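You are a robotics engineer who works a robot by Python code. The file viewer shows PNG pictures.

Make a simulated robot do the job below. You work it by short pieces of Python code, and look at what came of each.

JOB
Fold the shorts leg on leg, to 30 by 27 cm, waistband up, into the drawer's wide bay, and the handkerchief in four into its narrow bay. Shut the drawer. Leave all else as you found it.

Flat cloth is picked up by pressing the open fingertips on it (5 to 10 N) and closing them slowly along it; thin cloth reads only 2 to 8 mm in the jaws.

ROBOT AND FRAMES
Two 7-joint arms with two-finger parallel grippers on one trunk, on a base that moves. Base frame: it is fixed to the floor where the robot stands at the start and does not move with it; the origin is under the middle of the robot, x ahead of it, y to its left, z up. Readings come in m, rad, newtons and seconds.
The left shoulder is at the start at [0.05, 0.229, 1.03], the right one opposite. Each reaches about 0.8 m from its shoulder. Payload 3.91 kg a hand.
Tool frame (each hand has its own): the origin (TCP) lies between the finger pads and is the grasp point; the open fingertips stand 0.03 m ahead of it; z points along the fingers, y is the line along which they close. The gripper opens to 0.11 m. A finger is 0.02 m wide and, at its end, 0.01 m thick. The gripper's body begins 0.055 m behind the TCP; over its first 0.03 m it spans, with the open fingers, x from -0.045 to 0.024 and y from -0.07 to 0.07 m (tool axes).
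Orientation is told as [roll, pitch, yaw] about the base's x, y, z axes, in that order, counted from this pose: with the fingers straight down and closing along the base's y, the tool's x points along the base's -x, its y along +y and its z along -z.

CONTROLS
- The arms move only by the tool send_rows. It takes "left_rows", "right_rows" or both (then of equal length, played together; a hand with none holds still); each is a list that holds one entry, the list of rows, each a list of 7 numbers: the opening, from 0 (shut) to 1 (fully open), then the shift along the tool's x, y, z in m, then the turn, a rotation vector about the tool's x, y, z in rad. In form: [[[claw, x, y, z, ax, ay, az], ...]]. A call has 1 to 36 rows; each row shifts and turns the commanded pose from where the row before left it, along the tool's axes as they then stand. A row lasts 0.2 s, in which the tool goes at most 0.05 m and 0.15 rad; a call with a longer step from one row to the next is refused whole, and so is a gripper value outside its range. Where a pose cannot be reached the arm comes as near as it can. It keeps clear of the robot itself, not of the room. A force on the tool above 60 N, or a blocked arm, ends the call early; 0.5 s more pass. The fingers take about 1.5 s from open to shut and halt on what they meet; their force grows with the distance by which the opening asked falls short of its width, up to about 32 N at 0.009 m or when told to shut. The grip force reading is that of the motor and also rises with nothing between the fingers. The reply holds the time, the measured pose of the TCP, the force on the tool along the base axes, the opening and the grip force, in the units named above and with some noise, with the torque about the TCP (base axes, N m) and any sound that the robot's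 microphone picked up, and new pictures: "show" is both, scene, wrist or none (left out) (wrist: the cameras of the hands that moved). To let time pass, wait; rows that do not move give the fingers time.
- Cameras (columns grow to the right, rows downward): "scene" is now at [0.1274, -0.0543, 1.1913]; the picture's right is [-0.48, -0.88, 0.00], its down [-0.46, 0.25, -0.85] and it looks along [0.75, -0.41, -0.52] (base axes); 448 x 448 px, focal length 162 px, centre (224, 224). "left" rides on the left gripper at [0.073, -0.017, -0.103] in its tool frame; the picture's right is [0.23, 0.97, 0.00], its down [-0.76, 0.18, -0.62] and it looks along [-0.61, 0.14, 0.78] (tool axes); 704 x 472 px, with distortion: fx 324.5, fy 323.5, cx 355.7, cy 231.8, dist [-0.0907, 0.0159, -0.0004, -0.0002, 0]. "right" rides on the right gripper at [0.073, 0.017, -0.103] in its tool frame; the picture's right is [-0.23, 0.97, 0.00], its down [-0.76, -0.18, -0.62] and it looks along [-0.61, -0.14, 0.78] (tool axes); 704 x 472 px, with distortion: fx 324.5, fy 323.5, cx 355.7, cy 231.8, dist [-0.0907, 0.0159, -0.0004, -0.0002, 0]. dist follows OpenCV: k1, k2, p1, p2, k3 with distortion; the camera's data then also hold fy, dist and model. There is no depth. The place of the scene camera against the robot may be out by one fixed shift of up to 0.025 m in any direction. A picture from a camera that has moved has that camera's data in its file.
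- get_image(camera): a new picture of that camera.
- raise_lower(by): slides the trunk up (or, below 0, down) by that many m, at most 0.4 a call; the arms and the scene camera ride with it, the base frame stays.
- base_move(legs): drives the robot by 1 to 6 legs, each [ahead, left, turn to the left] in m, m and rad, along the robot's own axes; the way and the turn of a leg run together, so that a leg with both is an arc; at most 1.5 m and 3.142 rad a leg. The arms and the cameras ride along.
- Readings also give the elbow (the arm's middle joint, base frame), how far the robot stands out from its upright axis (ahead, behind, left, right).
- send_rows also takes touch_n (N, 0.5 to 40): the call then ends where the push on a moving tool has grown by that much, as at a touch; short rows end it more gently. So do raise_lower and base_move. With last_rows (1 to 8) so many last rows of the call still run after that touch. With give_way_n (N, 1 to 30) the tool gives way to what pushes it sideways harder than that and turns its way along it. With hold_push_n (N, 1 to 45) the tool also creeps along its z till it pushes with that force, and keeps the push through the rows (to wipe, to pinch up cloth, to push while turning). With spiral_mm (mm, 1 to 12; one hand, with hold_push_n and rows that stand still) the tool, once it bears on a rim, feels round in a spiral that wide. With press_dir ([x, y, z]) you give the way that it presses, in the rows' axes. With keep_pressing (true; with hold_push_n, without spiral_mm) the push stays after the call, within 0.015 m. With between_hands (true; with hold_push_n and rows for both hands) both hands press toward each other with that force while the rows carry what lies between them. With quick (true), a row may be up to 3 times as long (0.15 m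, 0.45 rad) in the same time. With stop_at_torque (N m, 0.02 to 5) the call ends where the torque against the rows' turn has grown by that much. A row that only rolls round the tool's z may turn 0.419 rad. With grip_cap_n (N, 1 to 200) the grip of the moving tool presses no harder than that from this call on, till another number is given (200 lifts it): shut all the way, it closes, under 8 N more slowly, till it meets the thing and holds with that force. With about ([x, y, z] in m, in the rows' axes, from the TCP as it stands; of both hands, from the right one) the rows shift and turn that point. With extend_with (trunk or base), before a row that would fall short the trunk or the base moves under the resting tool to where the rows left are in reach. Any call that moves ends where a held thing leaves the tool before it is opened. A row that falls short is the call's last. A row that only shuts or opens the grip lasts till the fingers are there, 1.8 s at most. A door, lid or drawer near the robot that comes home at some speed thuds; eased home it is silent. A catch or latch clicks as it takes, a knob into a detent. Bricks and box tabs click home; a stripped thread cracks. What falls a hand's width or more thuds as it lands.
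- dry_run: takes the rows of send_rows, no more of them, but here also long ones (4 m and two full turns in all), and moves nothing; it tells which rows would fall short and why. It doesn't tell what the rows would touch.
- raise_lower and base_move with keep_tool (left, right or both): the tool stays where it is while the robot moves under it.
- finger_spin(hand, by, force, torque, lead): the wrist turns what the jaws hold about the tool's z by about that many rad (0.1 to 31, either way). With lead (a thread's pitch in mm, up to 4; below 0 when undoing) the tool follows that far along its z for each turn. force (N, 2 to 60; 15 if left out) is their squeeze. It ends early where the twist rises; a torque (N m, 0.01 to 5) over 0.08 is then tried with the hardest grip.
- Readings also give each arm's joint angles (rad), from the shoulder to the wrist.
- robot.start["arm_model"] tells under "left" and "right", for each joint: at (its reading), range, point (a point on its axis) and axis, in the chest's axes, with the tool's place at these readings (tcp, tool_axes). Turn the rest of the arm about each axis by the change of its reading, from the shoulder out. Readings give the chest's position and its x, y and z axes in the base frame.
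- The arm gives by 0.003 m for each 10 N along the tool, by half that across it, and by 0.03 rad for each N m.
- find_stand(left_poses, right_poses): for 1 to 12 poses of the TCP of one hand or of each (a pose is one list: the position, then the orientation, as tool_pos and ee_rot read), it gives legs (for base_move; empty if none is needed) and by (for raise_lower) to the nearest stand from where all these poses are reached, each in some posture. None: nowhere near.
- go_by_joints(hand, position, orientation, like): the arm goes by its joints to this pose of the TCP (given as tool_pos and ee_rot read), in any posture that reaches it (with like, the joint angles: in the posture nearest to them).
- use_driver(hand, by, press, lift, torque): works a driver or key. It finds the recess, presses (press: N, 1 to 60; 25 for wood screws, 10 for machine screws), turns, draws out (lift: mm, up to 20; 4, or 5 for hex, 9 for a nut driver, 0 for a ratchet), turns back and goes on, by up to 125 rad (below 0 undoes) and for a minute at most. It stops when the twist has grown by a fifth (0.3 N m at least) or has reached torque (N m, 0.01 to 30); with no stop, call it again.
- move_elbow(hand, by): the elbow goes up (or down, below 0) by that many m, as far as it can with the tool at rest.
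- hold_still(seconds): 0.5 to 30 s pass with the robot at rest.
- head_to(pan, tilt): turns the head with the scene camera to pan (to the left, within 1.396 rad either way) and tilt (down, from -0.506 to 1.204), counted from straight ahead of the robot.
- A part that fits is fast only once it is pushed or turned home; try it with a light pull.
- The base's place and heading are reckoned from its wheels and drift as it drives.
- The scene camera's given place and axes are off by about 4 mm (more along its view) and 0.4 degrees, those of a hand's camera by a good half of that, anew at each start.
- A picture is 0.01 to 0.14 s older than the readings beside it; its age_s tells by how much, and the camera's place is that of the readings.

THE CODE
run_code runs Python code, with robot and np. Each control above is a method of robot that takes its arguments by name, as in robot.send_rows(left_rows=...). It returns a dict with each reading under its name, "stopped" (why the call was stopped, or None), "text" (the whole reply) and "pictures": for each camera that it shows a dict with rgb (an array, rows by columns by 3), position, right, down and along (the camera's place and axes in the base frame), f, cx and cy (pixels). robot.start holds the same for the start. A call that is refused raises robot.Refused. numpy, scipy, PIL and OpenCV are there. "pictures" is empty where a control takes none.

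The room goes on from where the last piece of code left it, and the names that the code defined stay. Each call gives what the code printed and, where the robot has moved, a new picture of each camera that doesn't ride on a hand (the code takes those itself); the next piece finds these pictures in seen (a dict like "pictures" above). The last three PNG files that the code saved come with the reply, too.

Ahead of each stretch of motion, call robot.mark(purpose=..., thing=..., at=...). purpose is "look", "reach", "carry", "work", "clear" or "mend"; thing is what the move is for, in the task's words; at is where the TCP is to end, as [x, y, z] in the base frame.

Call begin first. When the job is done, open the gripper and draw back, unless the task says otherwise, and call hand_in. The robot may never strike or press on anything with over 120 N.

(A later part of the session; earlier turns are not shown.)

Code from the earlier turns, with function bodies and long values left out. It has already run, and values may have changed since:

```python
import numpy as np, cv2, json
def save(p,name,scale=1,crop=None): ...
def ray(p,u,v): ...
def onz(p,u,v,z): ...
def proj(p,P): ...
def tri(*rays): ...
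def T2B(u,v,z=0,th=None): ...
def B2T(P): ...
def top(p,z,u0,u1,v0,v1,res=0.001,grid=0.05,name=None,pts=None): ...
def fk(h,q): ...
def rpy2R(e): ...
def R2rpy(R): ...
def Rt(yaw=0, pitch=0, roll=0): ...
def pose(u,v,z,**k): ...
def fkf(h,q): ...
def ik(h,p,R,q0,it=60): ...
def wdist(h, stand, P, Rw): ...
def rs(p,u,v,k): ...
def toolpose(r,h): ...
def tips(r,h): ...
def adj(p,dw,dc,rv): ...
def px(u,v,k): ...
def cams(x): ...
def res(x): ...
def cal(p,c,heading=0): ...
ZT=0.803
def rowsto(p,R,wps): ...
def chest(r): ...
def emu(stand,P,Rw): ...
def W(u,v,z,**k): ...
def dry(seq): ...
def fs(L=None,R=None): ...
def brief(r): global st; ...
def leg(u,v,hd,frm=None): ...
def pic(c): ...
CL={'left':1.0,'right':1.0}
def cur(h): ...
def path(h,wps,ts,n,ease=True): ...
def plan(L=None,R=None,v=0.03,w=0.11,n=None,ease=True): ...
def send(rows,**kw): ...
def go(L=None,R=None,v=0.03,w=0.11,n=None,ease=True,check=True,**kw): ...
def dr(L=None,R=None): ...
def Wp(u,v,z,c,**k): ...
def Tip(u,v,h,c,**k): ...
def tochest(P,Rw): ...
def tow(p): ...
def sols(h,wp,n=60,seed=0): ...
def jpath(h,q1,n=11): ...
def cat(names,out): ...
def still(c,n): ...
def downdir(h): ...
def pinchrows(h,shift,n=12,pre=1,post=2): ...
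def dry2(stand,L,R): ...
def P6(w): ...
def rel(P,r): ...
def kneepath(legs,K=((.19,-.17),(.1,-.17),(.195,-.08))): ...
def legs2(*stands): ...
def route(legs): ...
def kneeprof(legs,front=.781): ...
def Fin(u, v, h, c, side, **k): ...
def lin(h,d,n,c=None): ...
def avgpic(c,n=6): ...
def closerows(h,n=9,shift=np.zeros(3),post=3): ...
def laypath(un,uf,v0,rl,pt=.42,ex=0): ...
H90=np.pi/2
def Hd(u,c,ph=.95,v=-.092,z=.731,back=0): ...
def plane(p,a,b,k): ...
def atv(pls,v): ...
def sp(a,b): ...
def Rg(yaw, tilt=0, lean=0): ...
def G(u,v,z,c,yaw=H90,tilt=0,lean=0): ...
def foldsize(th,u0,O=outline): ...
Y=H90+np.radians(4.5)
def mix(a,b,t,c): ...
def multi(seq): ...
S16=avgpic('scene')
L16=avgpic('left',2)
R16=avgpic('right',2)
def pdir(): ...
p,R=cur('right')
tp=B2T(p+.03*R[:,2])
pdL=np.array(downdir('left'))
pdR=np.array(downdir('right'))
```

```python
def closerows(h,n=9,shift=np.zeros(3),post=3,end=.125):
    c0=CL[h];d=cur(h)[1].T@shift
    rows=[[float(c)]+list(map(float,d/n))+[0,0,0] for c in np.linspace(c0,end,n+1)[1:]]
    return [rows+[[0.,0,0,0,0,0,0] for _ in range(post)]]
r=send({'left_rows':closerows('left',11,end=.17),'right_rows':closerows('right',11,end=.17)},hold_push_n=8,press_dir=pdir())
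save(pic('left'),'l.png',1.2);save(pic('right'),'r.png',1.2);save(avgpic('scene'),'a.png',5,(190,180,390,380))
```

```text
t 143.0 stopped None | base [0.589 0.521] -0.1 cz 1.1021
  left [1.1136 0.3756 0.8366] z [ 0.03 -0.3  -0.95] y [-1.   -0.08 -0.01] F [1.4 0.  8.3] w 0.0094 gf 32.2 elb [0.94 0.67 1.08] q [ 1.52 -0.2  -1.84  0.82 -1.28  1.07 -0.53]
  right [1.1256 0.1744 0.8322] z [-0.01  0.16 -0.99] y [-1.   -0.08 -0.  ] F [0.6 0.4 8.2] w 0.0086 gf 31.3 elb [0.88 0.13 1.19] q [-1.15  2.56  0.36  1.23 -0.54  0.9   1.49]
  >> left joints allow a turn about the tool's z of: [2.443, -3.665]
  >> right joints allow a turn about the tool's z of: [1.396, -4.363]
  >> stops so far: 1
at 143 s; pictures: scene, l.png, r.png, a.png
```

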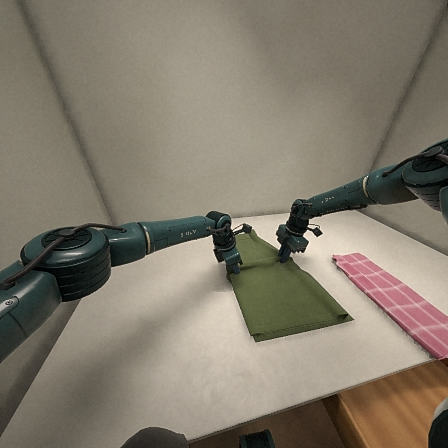

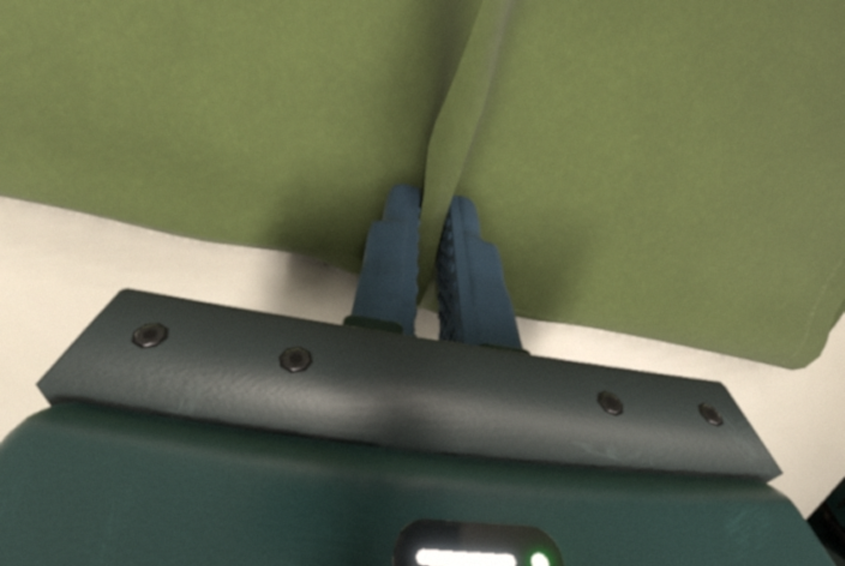

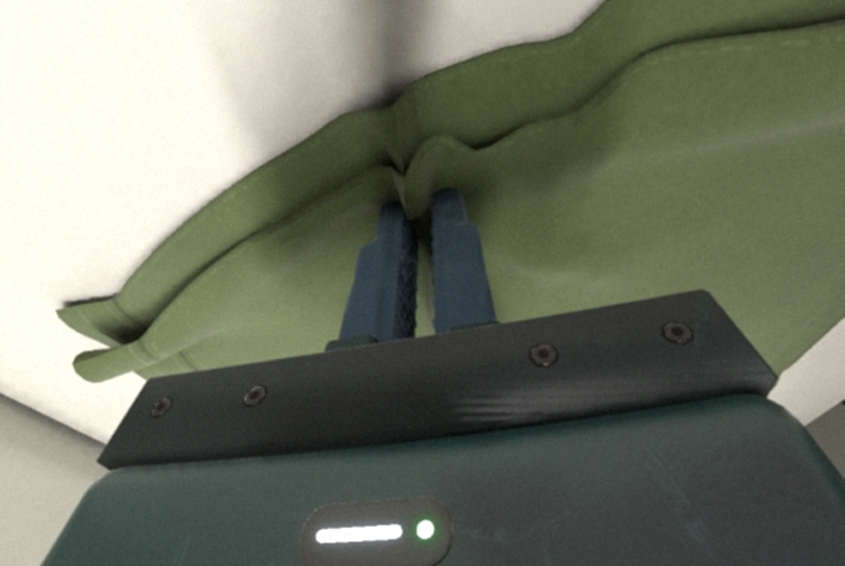

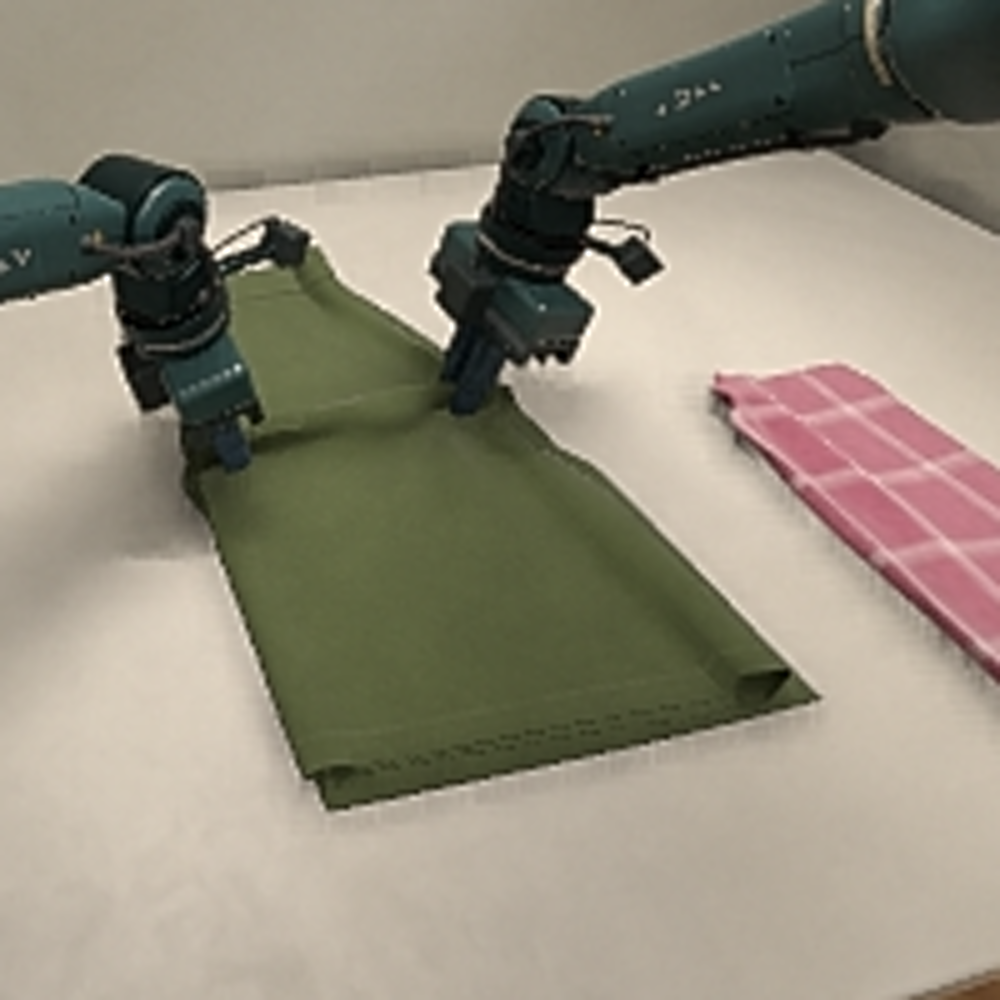

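```python
robot.mark(purpose="carry",thing="shorts, lifted by the cross fold",at=list(G(1.11,.172,ZT+.28,0,Y)[0]))
r=go([G(1.112,.368,ZT+.075,0,Y,.3)],[G(1.124,.177,ZT+.07,0,Y,-.13)],v=.012)
save(pic('left'),'l.png',1.2);save(pic('right'),'r.png',1.2);save(avgpic('scene'),'a.png',5,(190,160,390,360))
```

```text
t 144.8 stopped None | base [0.589 0.521] -0.1 cz 1.103
  left [1.112  0.3767 0.9016] z [ 0.02 -0.29 -0.96] y [-1.   -0.08  0.01] F [ 0.5 -2.  -0.4] w 0.007 gf 25.0 elb [0.94 0.68 1.12] q [ 1.64 -0.18 -1.78  0.87 -1.23  1.18 -0.51]
  right [1.1239 0.1734 0.8968] z [-0.02  0.14 -0.99] y [-1.   -0.08  0.01] F [-0.5  2.2 -1.1] w 0.0082 gf 30.8 elb [0.86 0.11 1.22] q [-1.03  2.49  0.47  1.28 -0.71  1.07  1.61]
  >> left joints allow a turn about the tool's z of: [2.443, -3.665]
  >> right joints allow a turn about the tool's z of: [1.396, -4.712]
  >> stops so far: 1
at 145 s; pictures: scene, l.png, r.png, a.png
```

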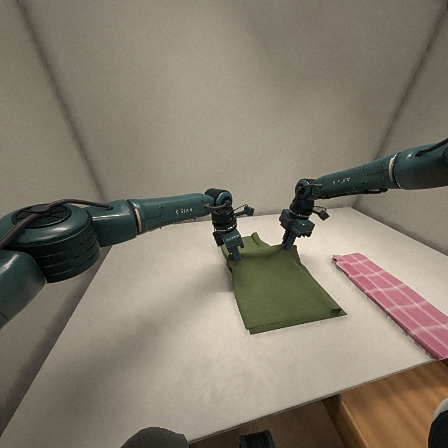

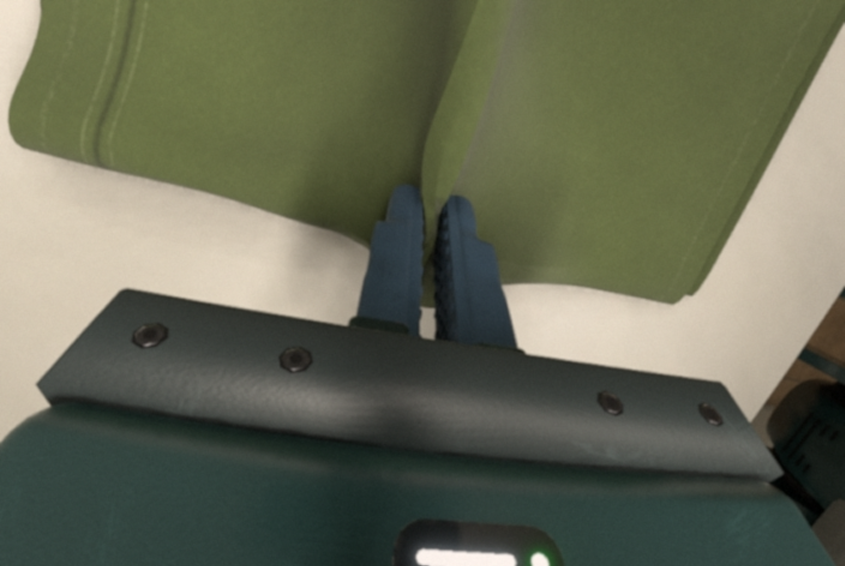

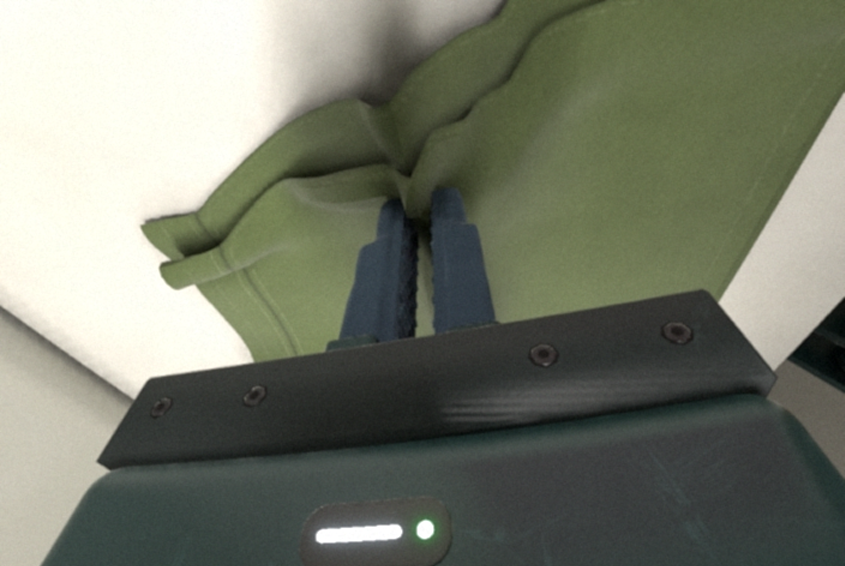

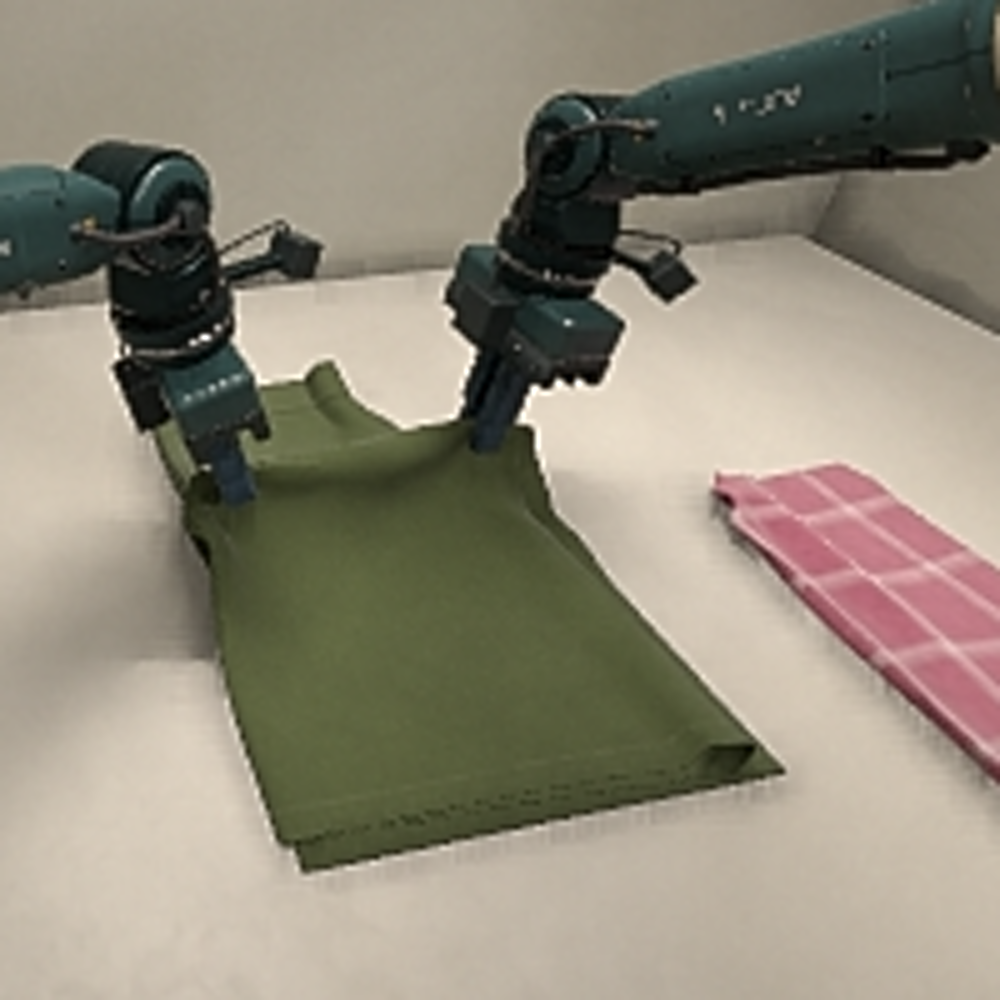

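```python
r=go([G(1.108,.368,ZT+.18,0,H90+.04,.3),G(1.10,.372,ZT+.29,0,H90,.28)],[G(1.114,.178,ZT+.176,0,H90+.04,-.1),G(1.10,.181,ZT+.286,0,H90,-.08)],v=.018)
save(pic('left'),'l.png',1.2);save(pic('right'),'r.png',1.2);S17=avgpic('scene');save(S17,'a.png',5,(180,140,380,360))
```

```text
t 147.9 stopped None | base [0.589 0.521] -0.1 cz 1.1032
  left [1.1007 0.379  1.1222] z [-0.   -0.27 -0.96] y [-1.  0.  0.] F [-0.  -0.8 -1.2] w 0.007 gf 23.7 elb [0.9  0.64 1.22] q [ 1.98 -0.29 -1.58  0.55 -1.07  1.62 -0.66]
  right [1.1007 0.1791 1.1192] z [-0.    0.07 -1.  ] y [-1. -0.  0.] F [-0.   0.9 -1.9] w 0.0082 gf 30.2 elb [0.81 0.1  1.28] q [-0.71  2.45  0.74  1.21 -0.86  1.61  1.84]
  >> left joints allow a turn about the tool's z of: [2.269, -3.665]
  >> right joints allow a turn about the tool's z of: [1.222, -4.887]
  >> stops so far: 1
at 149 s; pictures: scene, l.png, r.png, a.png
```

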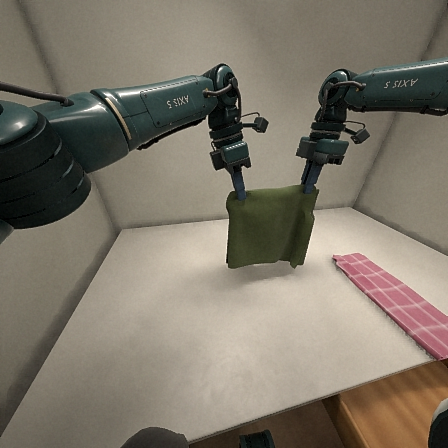

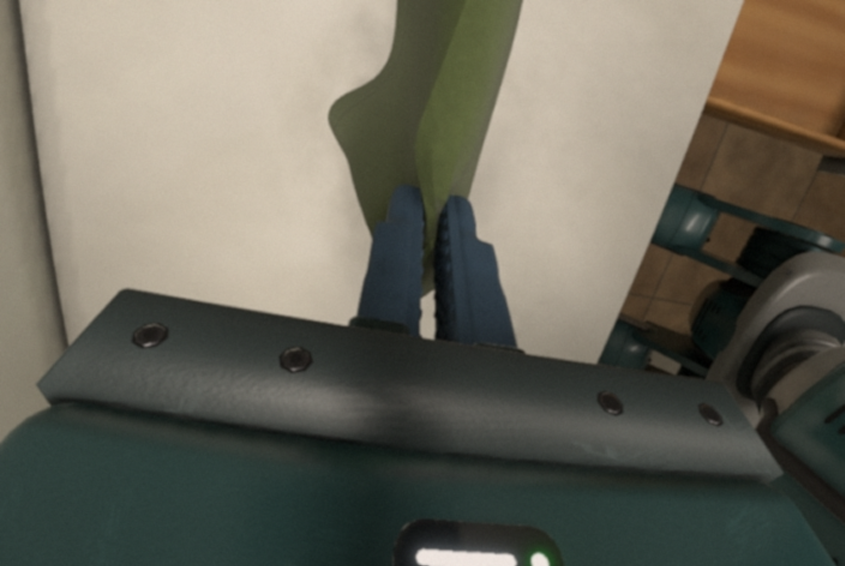

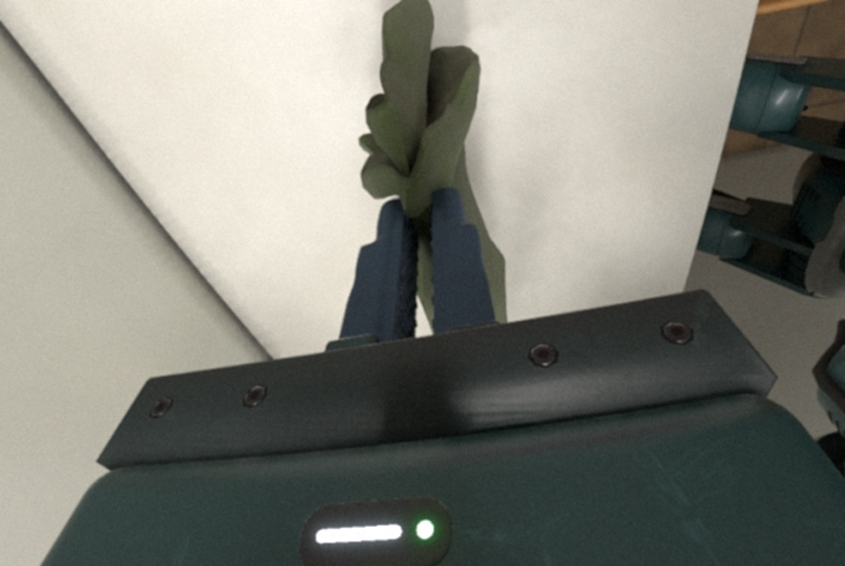

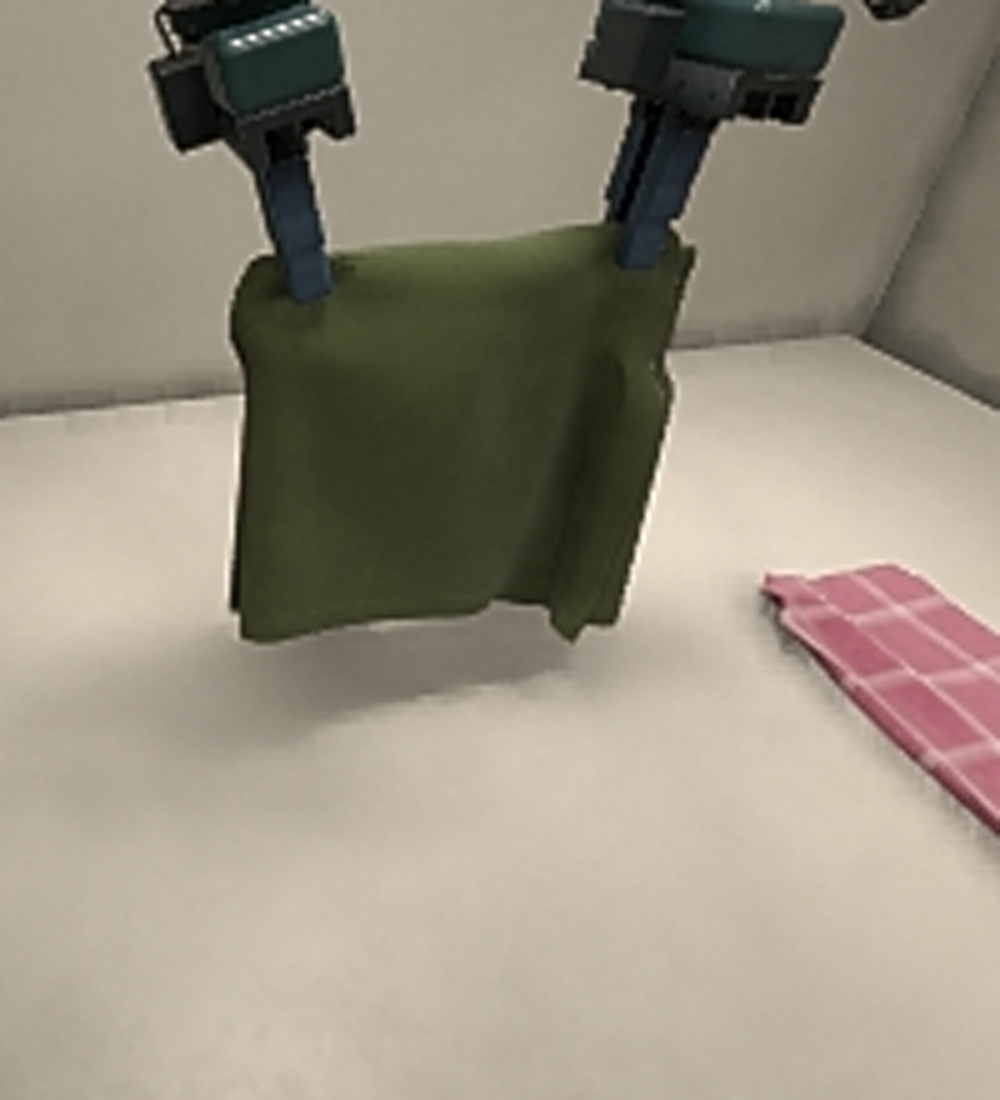

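```python
def atu(p,a,uu):
    o,d=ray(p,*a);o=B2T(o);d=B2T(d);return o+d*(uu-o[0])/d[0]
for nm,a in(('BL',(245,640)),('BL2',(232,610)),('BR',(570,642)),('BR2',(615,625)),('TL',(232,310)),('TR',(695,250)),('R notch',(672,390)),('tipL',(310,300)),('tipR',(640,268))):
    print(nm,atu(S17,(180+a[0]/5-.4,140+a[1]/5-.4),1.095).round(3))
robot.mark(purpose="carry",thing="shorts, to the drawer's wide bay",at=list(G(.69,-.03,1.09,0)[0]))
brief(robot.base_move(legs=legs2((.19,.52,0),(.185,.305,0))))
S18=avgpic('scene');save(S18,'a.png',4,(150,130,448,448));save(pic('left'),'l.png',1.2);save(pic('right'),'r.png',1.2)
```

```text
BL [1.095 0.4   0.846]
BL2 [1.095 0.409 0.875]
BR [1.095 0.145 0.79 ]
BR2 [1.095 0.11  0.801]
TL [1.095 0.411 1.086]
TR [1.095 0.146 1.1  ]
R notch [1.095 0.13  1.008]
tipL [1.095 0.369 1.088]
tipR [1.095 0.178 1.091]
t 153.4 stopped None | base [0.19  0.304] -0.1 cz 1.1032
  left [0.7002 0.1647 1.1217] z [-0.   -0.27 -0.96] y [-1.  0.  0.] F [ 0.3 -0.8 -1. ] w 0.007 gf 23.8 elb [0.5  0.43 1.22] q [ 1.98 -0.29 -1.58  0.55 -1.07  1.62 -0.66]
  right [ 0.7001 -0.0356  1.119 ] z [-0.    0.07 -1.  ] y [-1. -0.  0.] F [-0.1  0.8 -1.5] w 0.0082 gf 30.8 elb [ 0.41 -0.11  1.28] q [-0.71  2.45  0.74  1.21 -0.86  1.61  1.84]
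  >> stops so far: 1
at 154 s; pictures: scene, a.png, l.png, r.png
```

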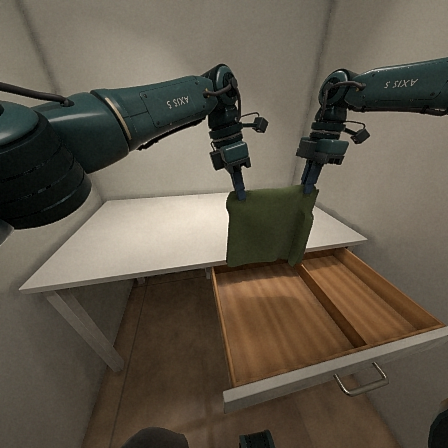

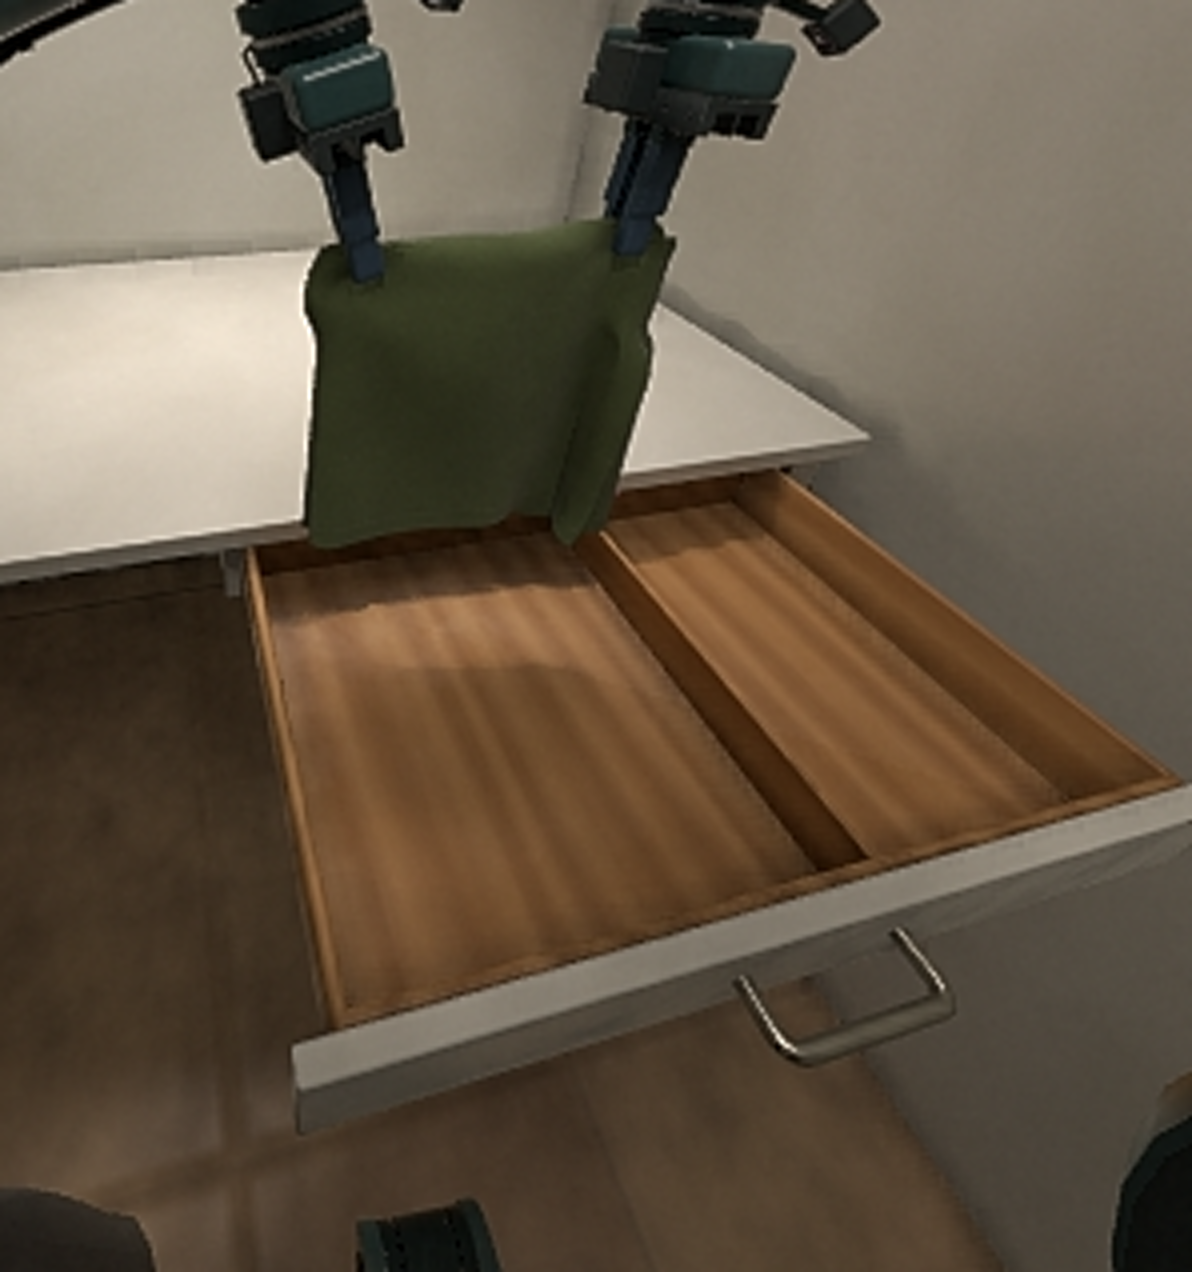

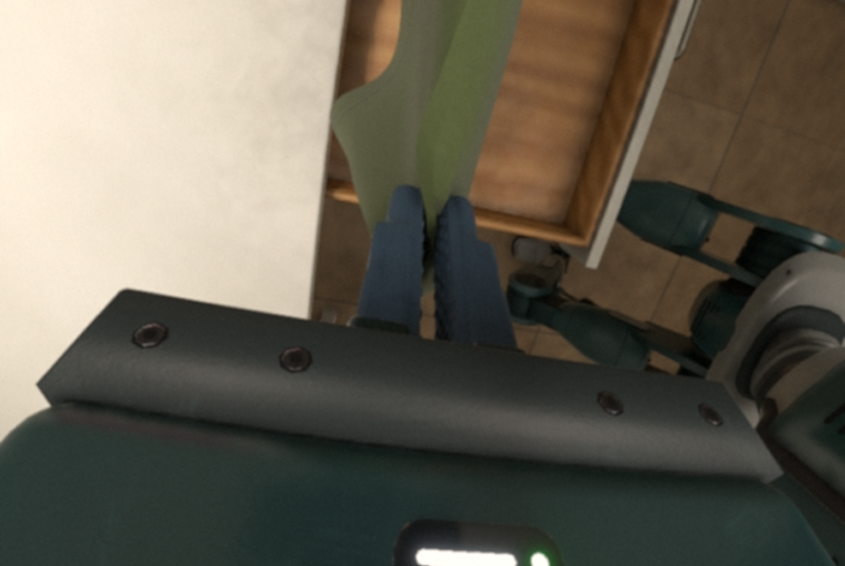

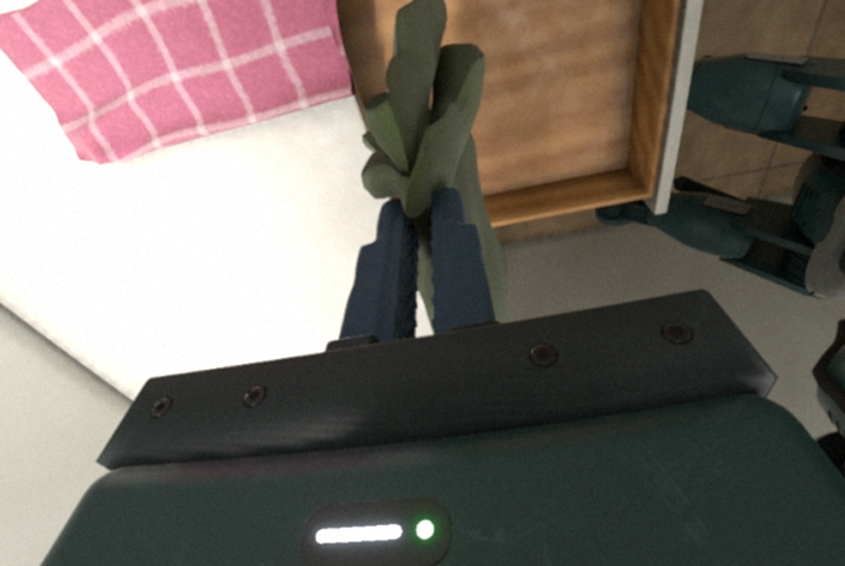

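```python
def sp(a,b): return (150+a/4-.375,130+b/4-.375)
L18=pic('left');R18=pic('right')
print('front panel L corner',B2T(onz(S18,*sp(295,1090),.773)),B2T(onz(S18,*sp(293,1045),.773)))
print('left wall inner top',B2T(onz(S18,*sp(345,1018),.763)),B2T(onz(S18,*sp(257,548),.763)))
for z in(.68,.69):
  print(z,'floor: back-left',B2T(onz(S18,*sp(266,575),z)),'divider foot',B2T(onz(S18,*sp(820,872),z)),B2T(onz(S18,*sp(590,570),z)),'right foot',B2T(onz(S18,*sp(1070,800),z)),B2T(onz(S18,*sp(733,503),z)))
print('floor FL corner L',tri(rs(L18,568,226,1.2),rs(R18,628,168,1.2)),B2T(tri(rs(L18,568,226,1.2),rs(R18,628,168,1.2))[0]))
print('rim FL',B2T(tri(rs(L18,583,240,1.2),rs(R18,650,195,1.2))[0]))
print('panel corner',B2T(tri(rs(L18,597,268,1.2),rs(R18,667,213,1.2))[0]))
print('table edge',B2T(onz(L18,*px(330,130,1.2),ZT)),B2T(onz(R18,*px(362,120,1.2),ZT)))
for nm,a,b in(('hem corner top layer',(570,545),(450,45)),('hem corner lower layer',(606,528),(425,-3))):
    X_,e=tri(ray(S18,*sp(*a)),rs(R18,*b,1.2));print(nm,B2T(X_),e)
print('waist centre',B2T(tri(ray(S18,*sp(306,522)),rs(L18,335,110,1.2))[0]))
```

```text
front panel L corner [0.4088 0.2602 0.773 ] [0.4251 0.258  0.773 ]
left wall inner top [0.432  0.2272 0.763 ] [0.7873 0.2233 0.763 ]
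0.68 floor: back-left [0.8238 0.2101 0.68  ] divider foot [ 0.4574 -0.1549  0.68  ] [ 0.7577 -0.1538  0.68  ] right foot [ 0.4589 -0.4013  0.68  ] [ 0.8215 -0.399   0.68  ]
0.69 floor: back-left [0.815  0.2113 0.69  ] divider foot [ 0.455  -0.1474  0.69  ] [ 0.7501 -0.1463  0.69  ] right foot [ 0.4565 -0.3894  0.69  ] [ 0.8128 -0.3872  0.69  ]
floor FL corner L (array([0.4863, 0.037 , 0.6942]), [0.004388638603607576, 0.004388638603607683]) [0.4372 0.2161 0.6942]
rim FL [0.4415 0.2176 0.7681]
panel corner [0.4136 0.2496 0.7752]
table edge [0.7856 0.148  0.803 ] [0.7743 0.0205 0.803 ]
hem corner top layer [ 0.6679 -0.0359  0.8356] [1.7738267890262174e-05, 1.7738267890248872e-05]
hem corner lower layer [ 0.6802 -0.078   0.8361] [0.0006887585796301883, 0.000688758579630062]
waist centre [0.7937 0.1488 0.7755]
at 156 s; pictures: none, as the robot has not moved
```

```python
P=[(.708,.99,.25,-.07,0),(.742,.955,.22,-.05,0),(.735,.925,.2,-.04,0),(.697,.893,.18,-.03,.05),(.605,.797,.12,0,.12),(.54,.727,.07,0,.08),(.524,.712,.05,0,.05)]
Lq=[G(u,.153,z+.002,0,H90,tl,ln) for u,z,tl,tr,ln in P];Rq=[G(u,-.038,z-.002,0,H90,tr,ln) for u,z,tl,tr,ln in P]
print(dr(Lq,Rq))
rows=plan(Lq[:5],Rq[:5],v=.016);print(len(rows['left_rows'][0]),robot.dry_run(**rows)['text'])
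```

```text
every row is in reach
23 every row is in reach
at 156 s; pictures: scene
```

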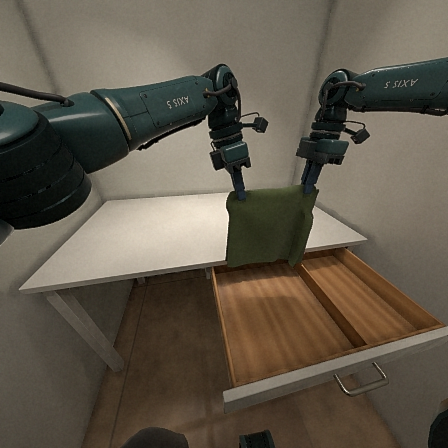

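```python
robot.mark(purpose="carry",thing="lay the shorts in the wide bay, waistband up",at=list(Rq[-1][0]))
r=send(rows)
S19=avgpic('scene');save(S19,'a.png',5,(170,200,400,430));save(pic('left'),'l.png',1.3);save(pic('right'),'r.png',1.3)
```

```text
t 160.8 stopped None | base [0.19  0.303] -0.1 cz 1.1032
  left [0.601  0.1561 0.8281] z [ 0.12 -0.12 -0.99] y [-0.99 -0.   -0.12] F [ 0.4 -2.1 -0.5] w 0.007 gf 24.2 elb [0.54 0.47 1.1 ] q [ 1.56 -0.16 -1.85  1.35 -1.64  1.17 -0.04]
  right [ 0.6008 -0.0368  0.8251] z [ 0.12  0.   -0.99] y [-0.99 -0.   -0.12] F [-0.5  1.8 -0.8] w 0.0082 gf 30.3 elb [ 0.39 -0.17  1.21] q [-0.88  2.2   0.34  1.96 -1.5   0.76  2.35]
  >> left joints allow a turn about the tool's z of: [2.967, -2.967]
  >> right joints allow a turn about the tool's z of: [0.873, -5.236]
  >> stops so far: 1
at 161 s; pictures: scene, a.png, l.png, r.png
```

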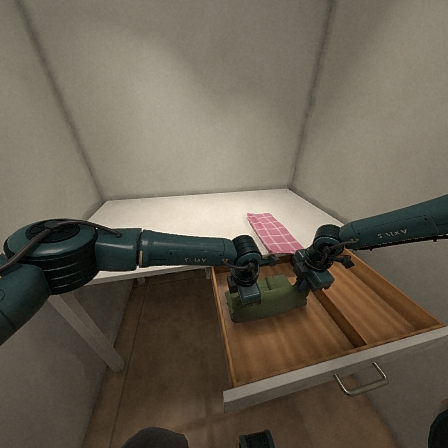

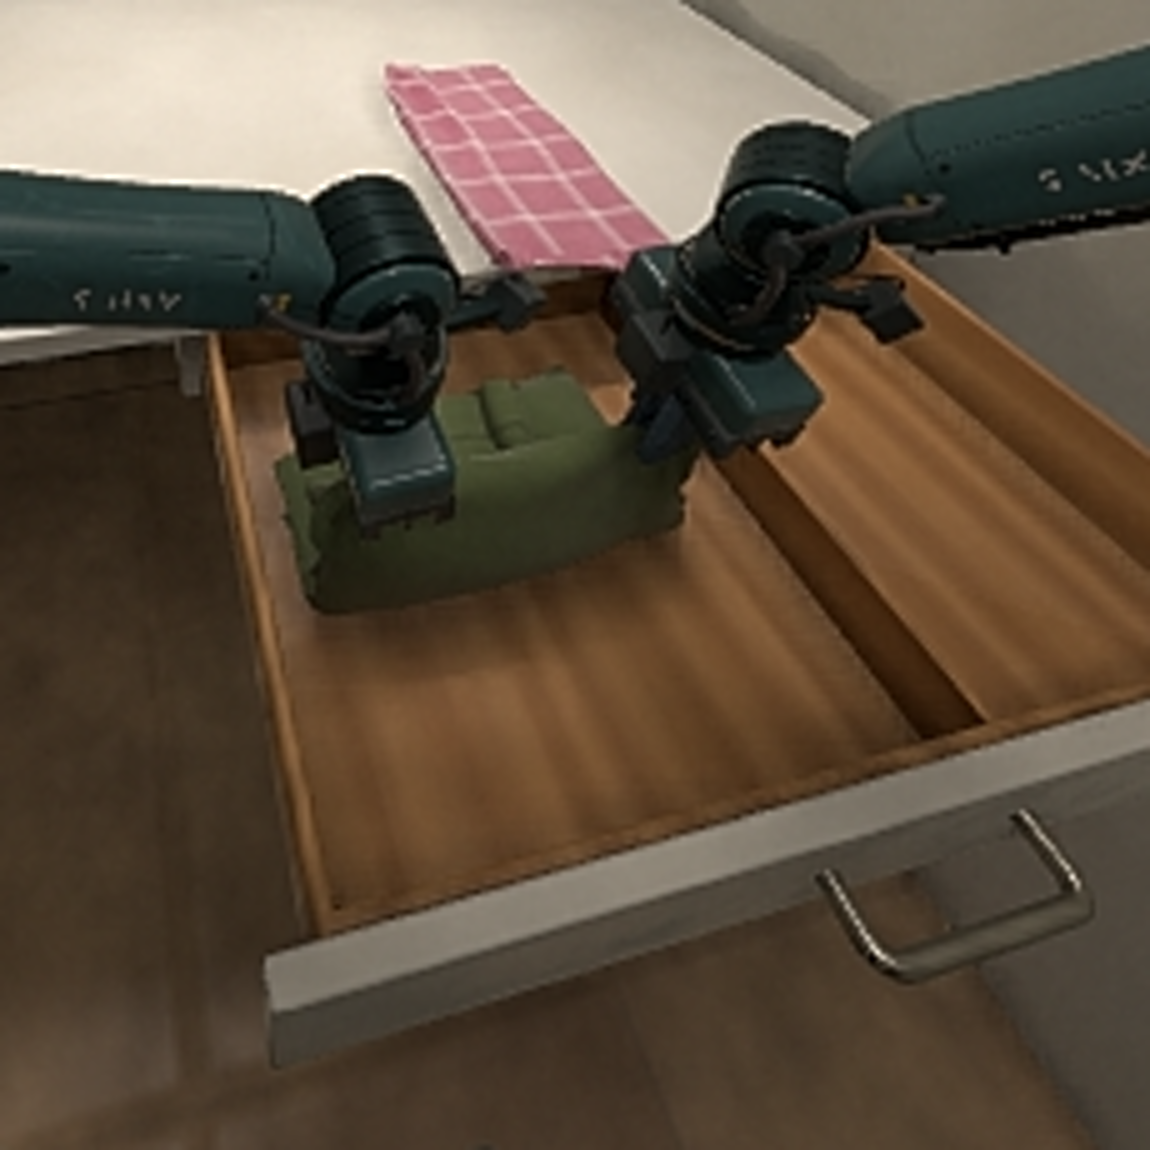

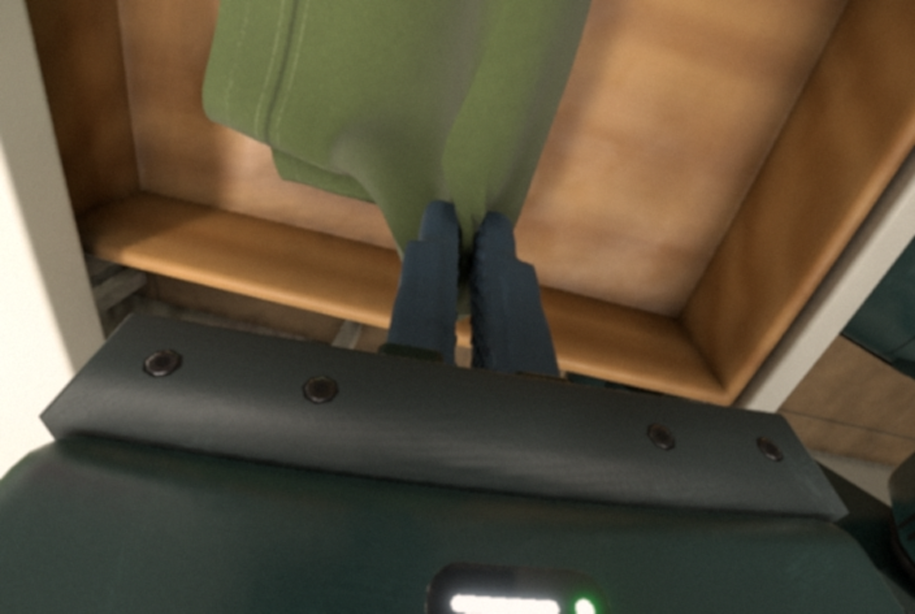

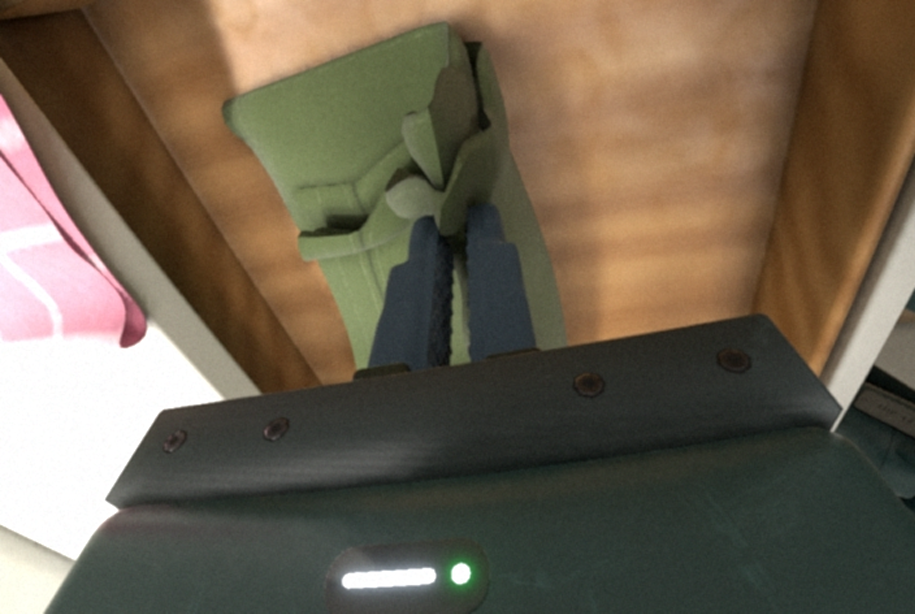

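```python
Lq=[G(.54,.151,.731,0,H90,.07,.1),G(.52,.151,.714,0,H90,.05,.05)];Rq=[G(.54,-.036,.727,0,H90,0,.1),G(.52,-.036,.710,0,H90,0,.05)]
r=go(Lq,Rq,v=.013)
S19=avgpic('scene');save(S19,'a.png',5,(170,200,400,430));L19=pic('left');R19=pic('right');save(L19,'l.png',1.3);save(R19,'r.png',1.3)
```

```text
t 163.4 stopped None | base [0.19  0.303] -0.1 cz 1.103
  left [0.5195 0.1527 0.7447] z [ 0.05 -0.05 -1.  ] y [-1.    0.   -0.05] F [ 1.  -1.9 -0.3] w 0.007 gf 24.3 elb [0.53 0.44 1.05] q [ 1.42 -0.25 -1.98  1.4  -1.73  1.14  0.16]
  right [ 0.5188 -0.0367  0.7406] z [ 0.05 -0.   -1.  ] y [-1.   -0.   -0.05] F [-0.1  0.8 -0.2] w 0.0082 gf 29.9 elb [ 0.4  -0.18  1.17] q [-1.07  2.14  0.25  2.08 -1.88  0.65  2.65]
  >> left joints allow a turn about the tool's z of: [3.142, -3.316]
  >> right joints allow a turn about the tool's z of: [0.349, -5.934]
  >> stops so far: 1
at 163 s; pictures: scene, a.png, l.png, r.png
```

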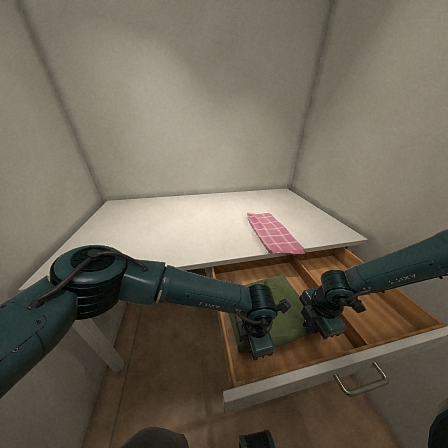

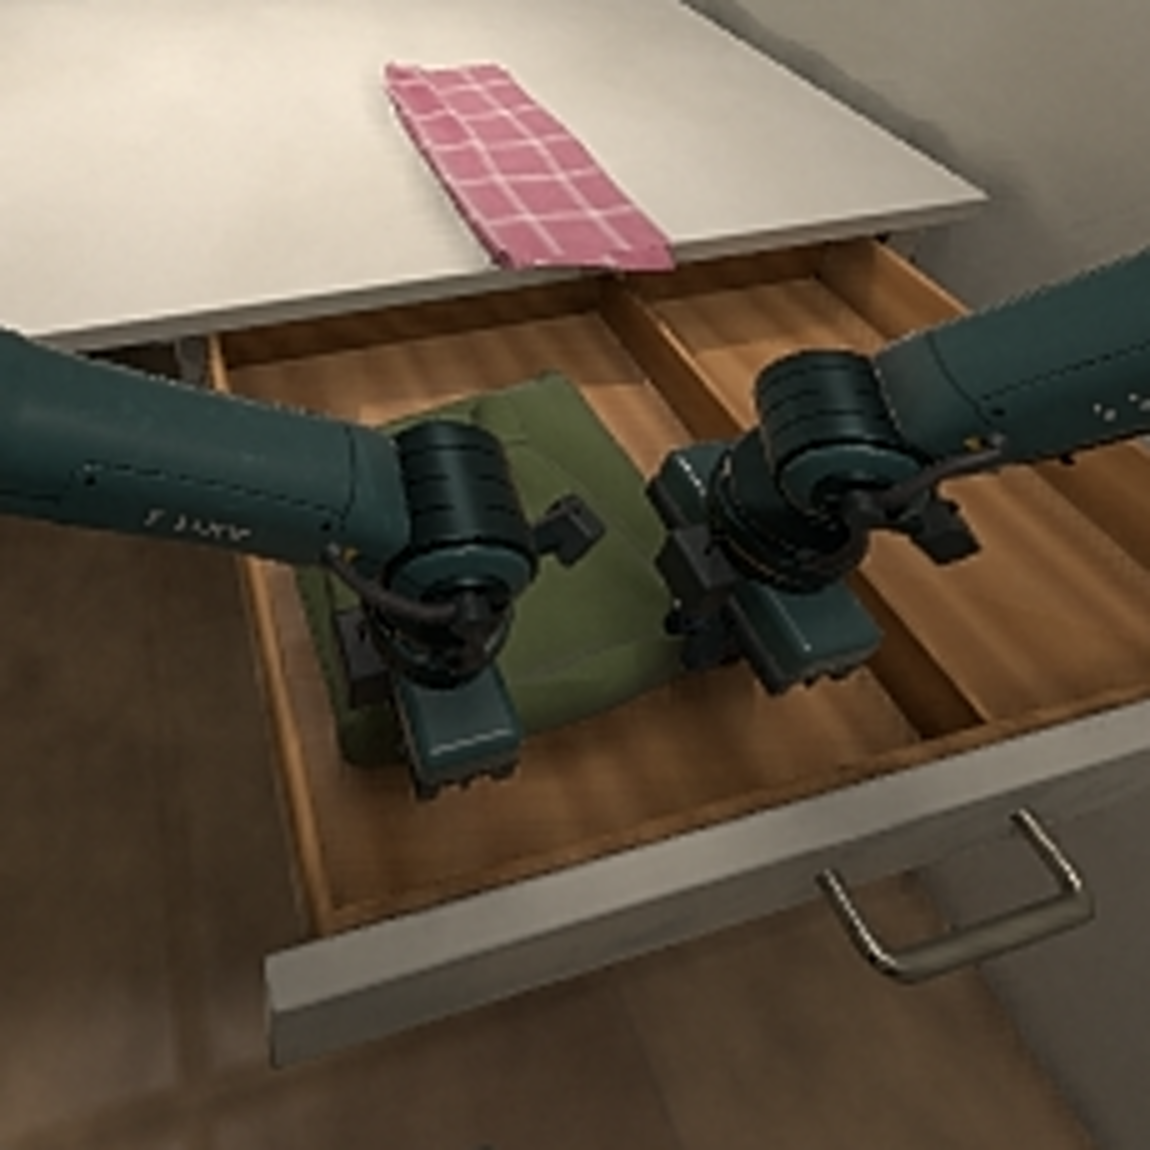

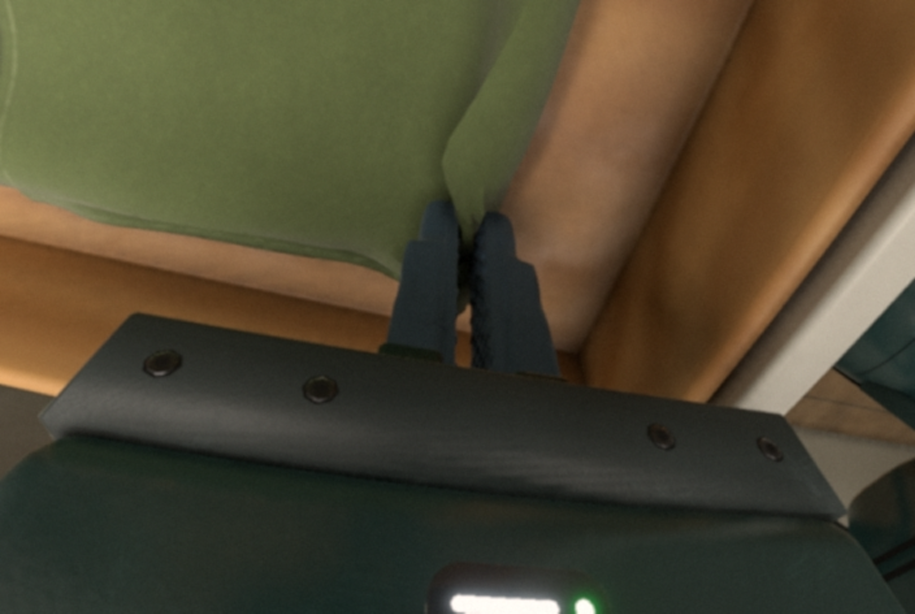

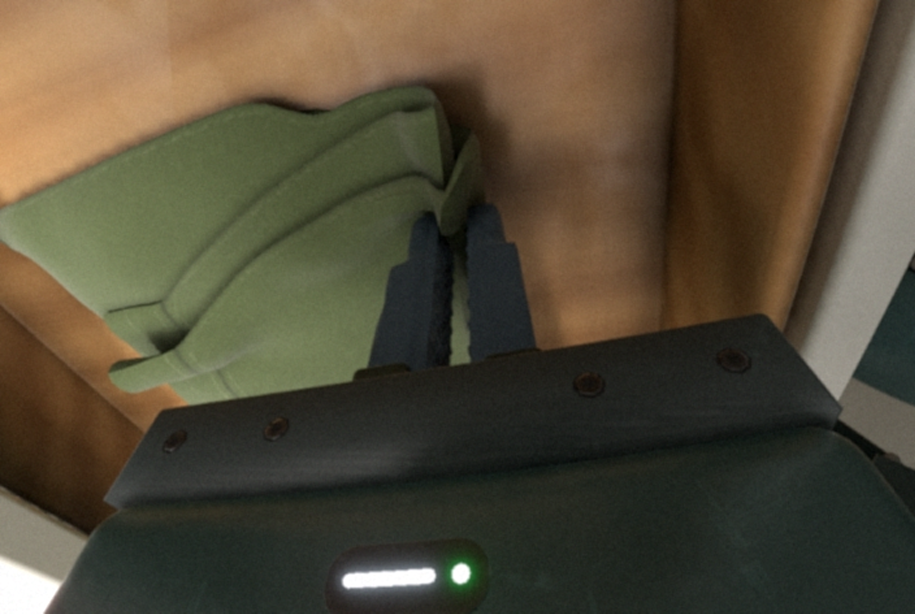

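```python
robot.mark(purpose="clear",thing="shorts",at=list(G(.58,-.08,.86,.4)[0]))
r=go([G(.512,.151,.714,.2,H90,.05,.03),G(.494,.151,.716,.24,H90,.05,0),G(.492,.151,.75,.26,H90,.05,0),G(.55,.19,.87,.4,H90,.15,0)],
     [G(.512,-.036,.710,.2,H90,0,.03),G(.494,-.036,.712,.24,H90,0,0),G(.492,-.038,.746,.26,H90,0,0),G(.55,-.10,.87,.4,H90,0,0)],v=.016)
S20=avgpic('scene');L20=avgpic('left',2);R20=avgpic('right',2);save(L20,'l.png',1.3);save(R20,'r.png',1.3)
top(S20,.697,0.42,0.85,-0.17,0.25,res=0.0008,name='ts.png');top(L20,.697,0.42,0.85,-0.17,0.25,res=0.0008,name='tl.png');top(R20,.692,0.42,0.85,-0.17,0.25,res=0.0008,name='tr.png');cat(['ts.png','tl.png','tr.png'],'t.png')
```

```text
t 166.5 stopped None | base [0.19  0.303] -0.1 cz 1.1033
  left [0.5502 0.1947 0.8995] z [-0.01 -0.15 -0.99] y [-1.    0.    0.01] F [-0.2 -0.4  0.1] w 0.0433 gf 0.1 elb [0.54 0.52 1.12] q [ 1.65  0.02 -1.7   1.65 -1.5   1.29  0.04]
  right [ 0.5505 -0.1004  0.8992] z [-0.01 -0.   -1.  ] y [-1.  0.  0.] F [-0.3 -0.1 -0.3] w 0.0421 gf 0.1 elb [ 0.3  -0.2   1.23] q [-0.36  2.03  0.03  2.   -1.29  1.08  2.03]
  >> left joints allow a turn about the tool's z of: [2.967, -2.967]
  >> right joints allow a turn about the tool's z of: [1.396, -5.061]
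  >> stops so far: 1
at 167 s; pictures: scene, l.png, r.png, t.png
```

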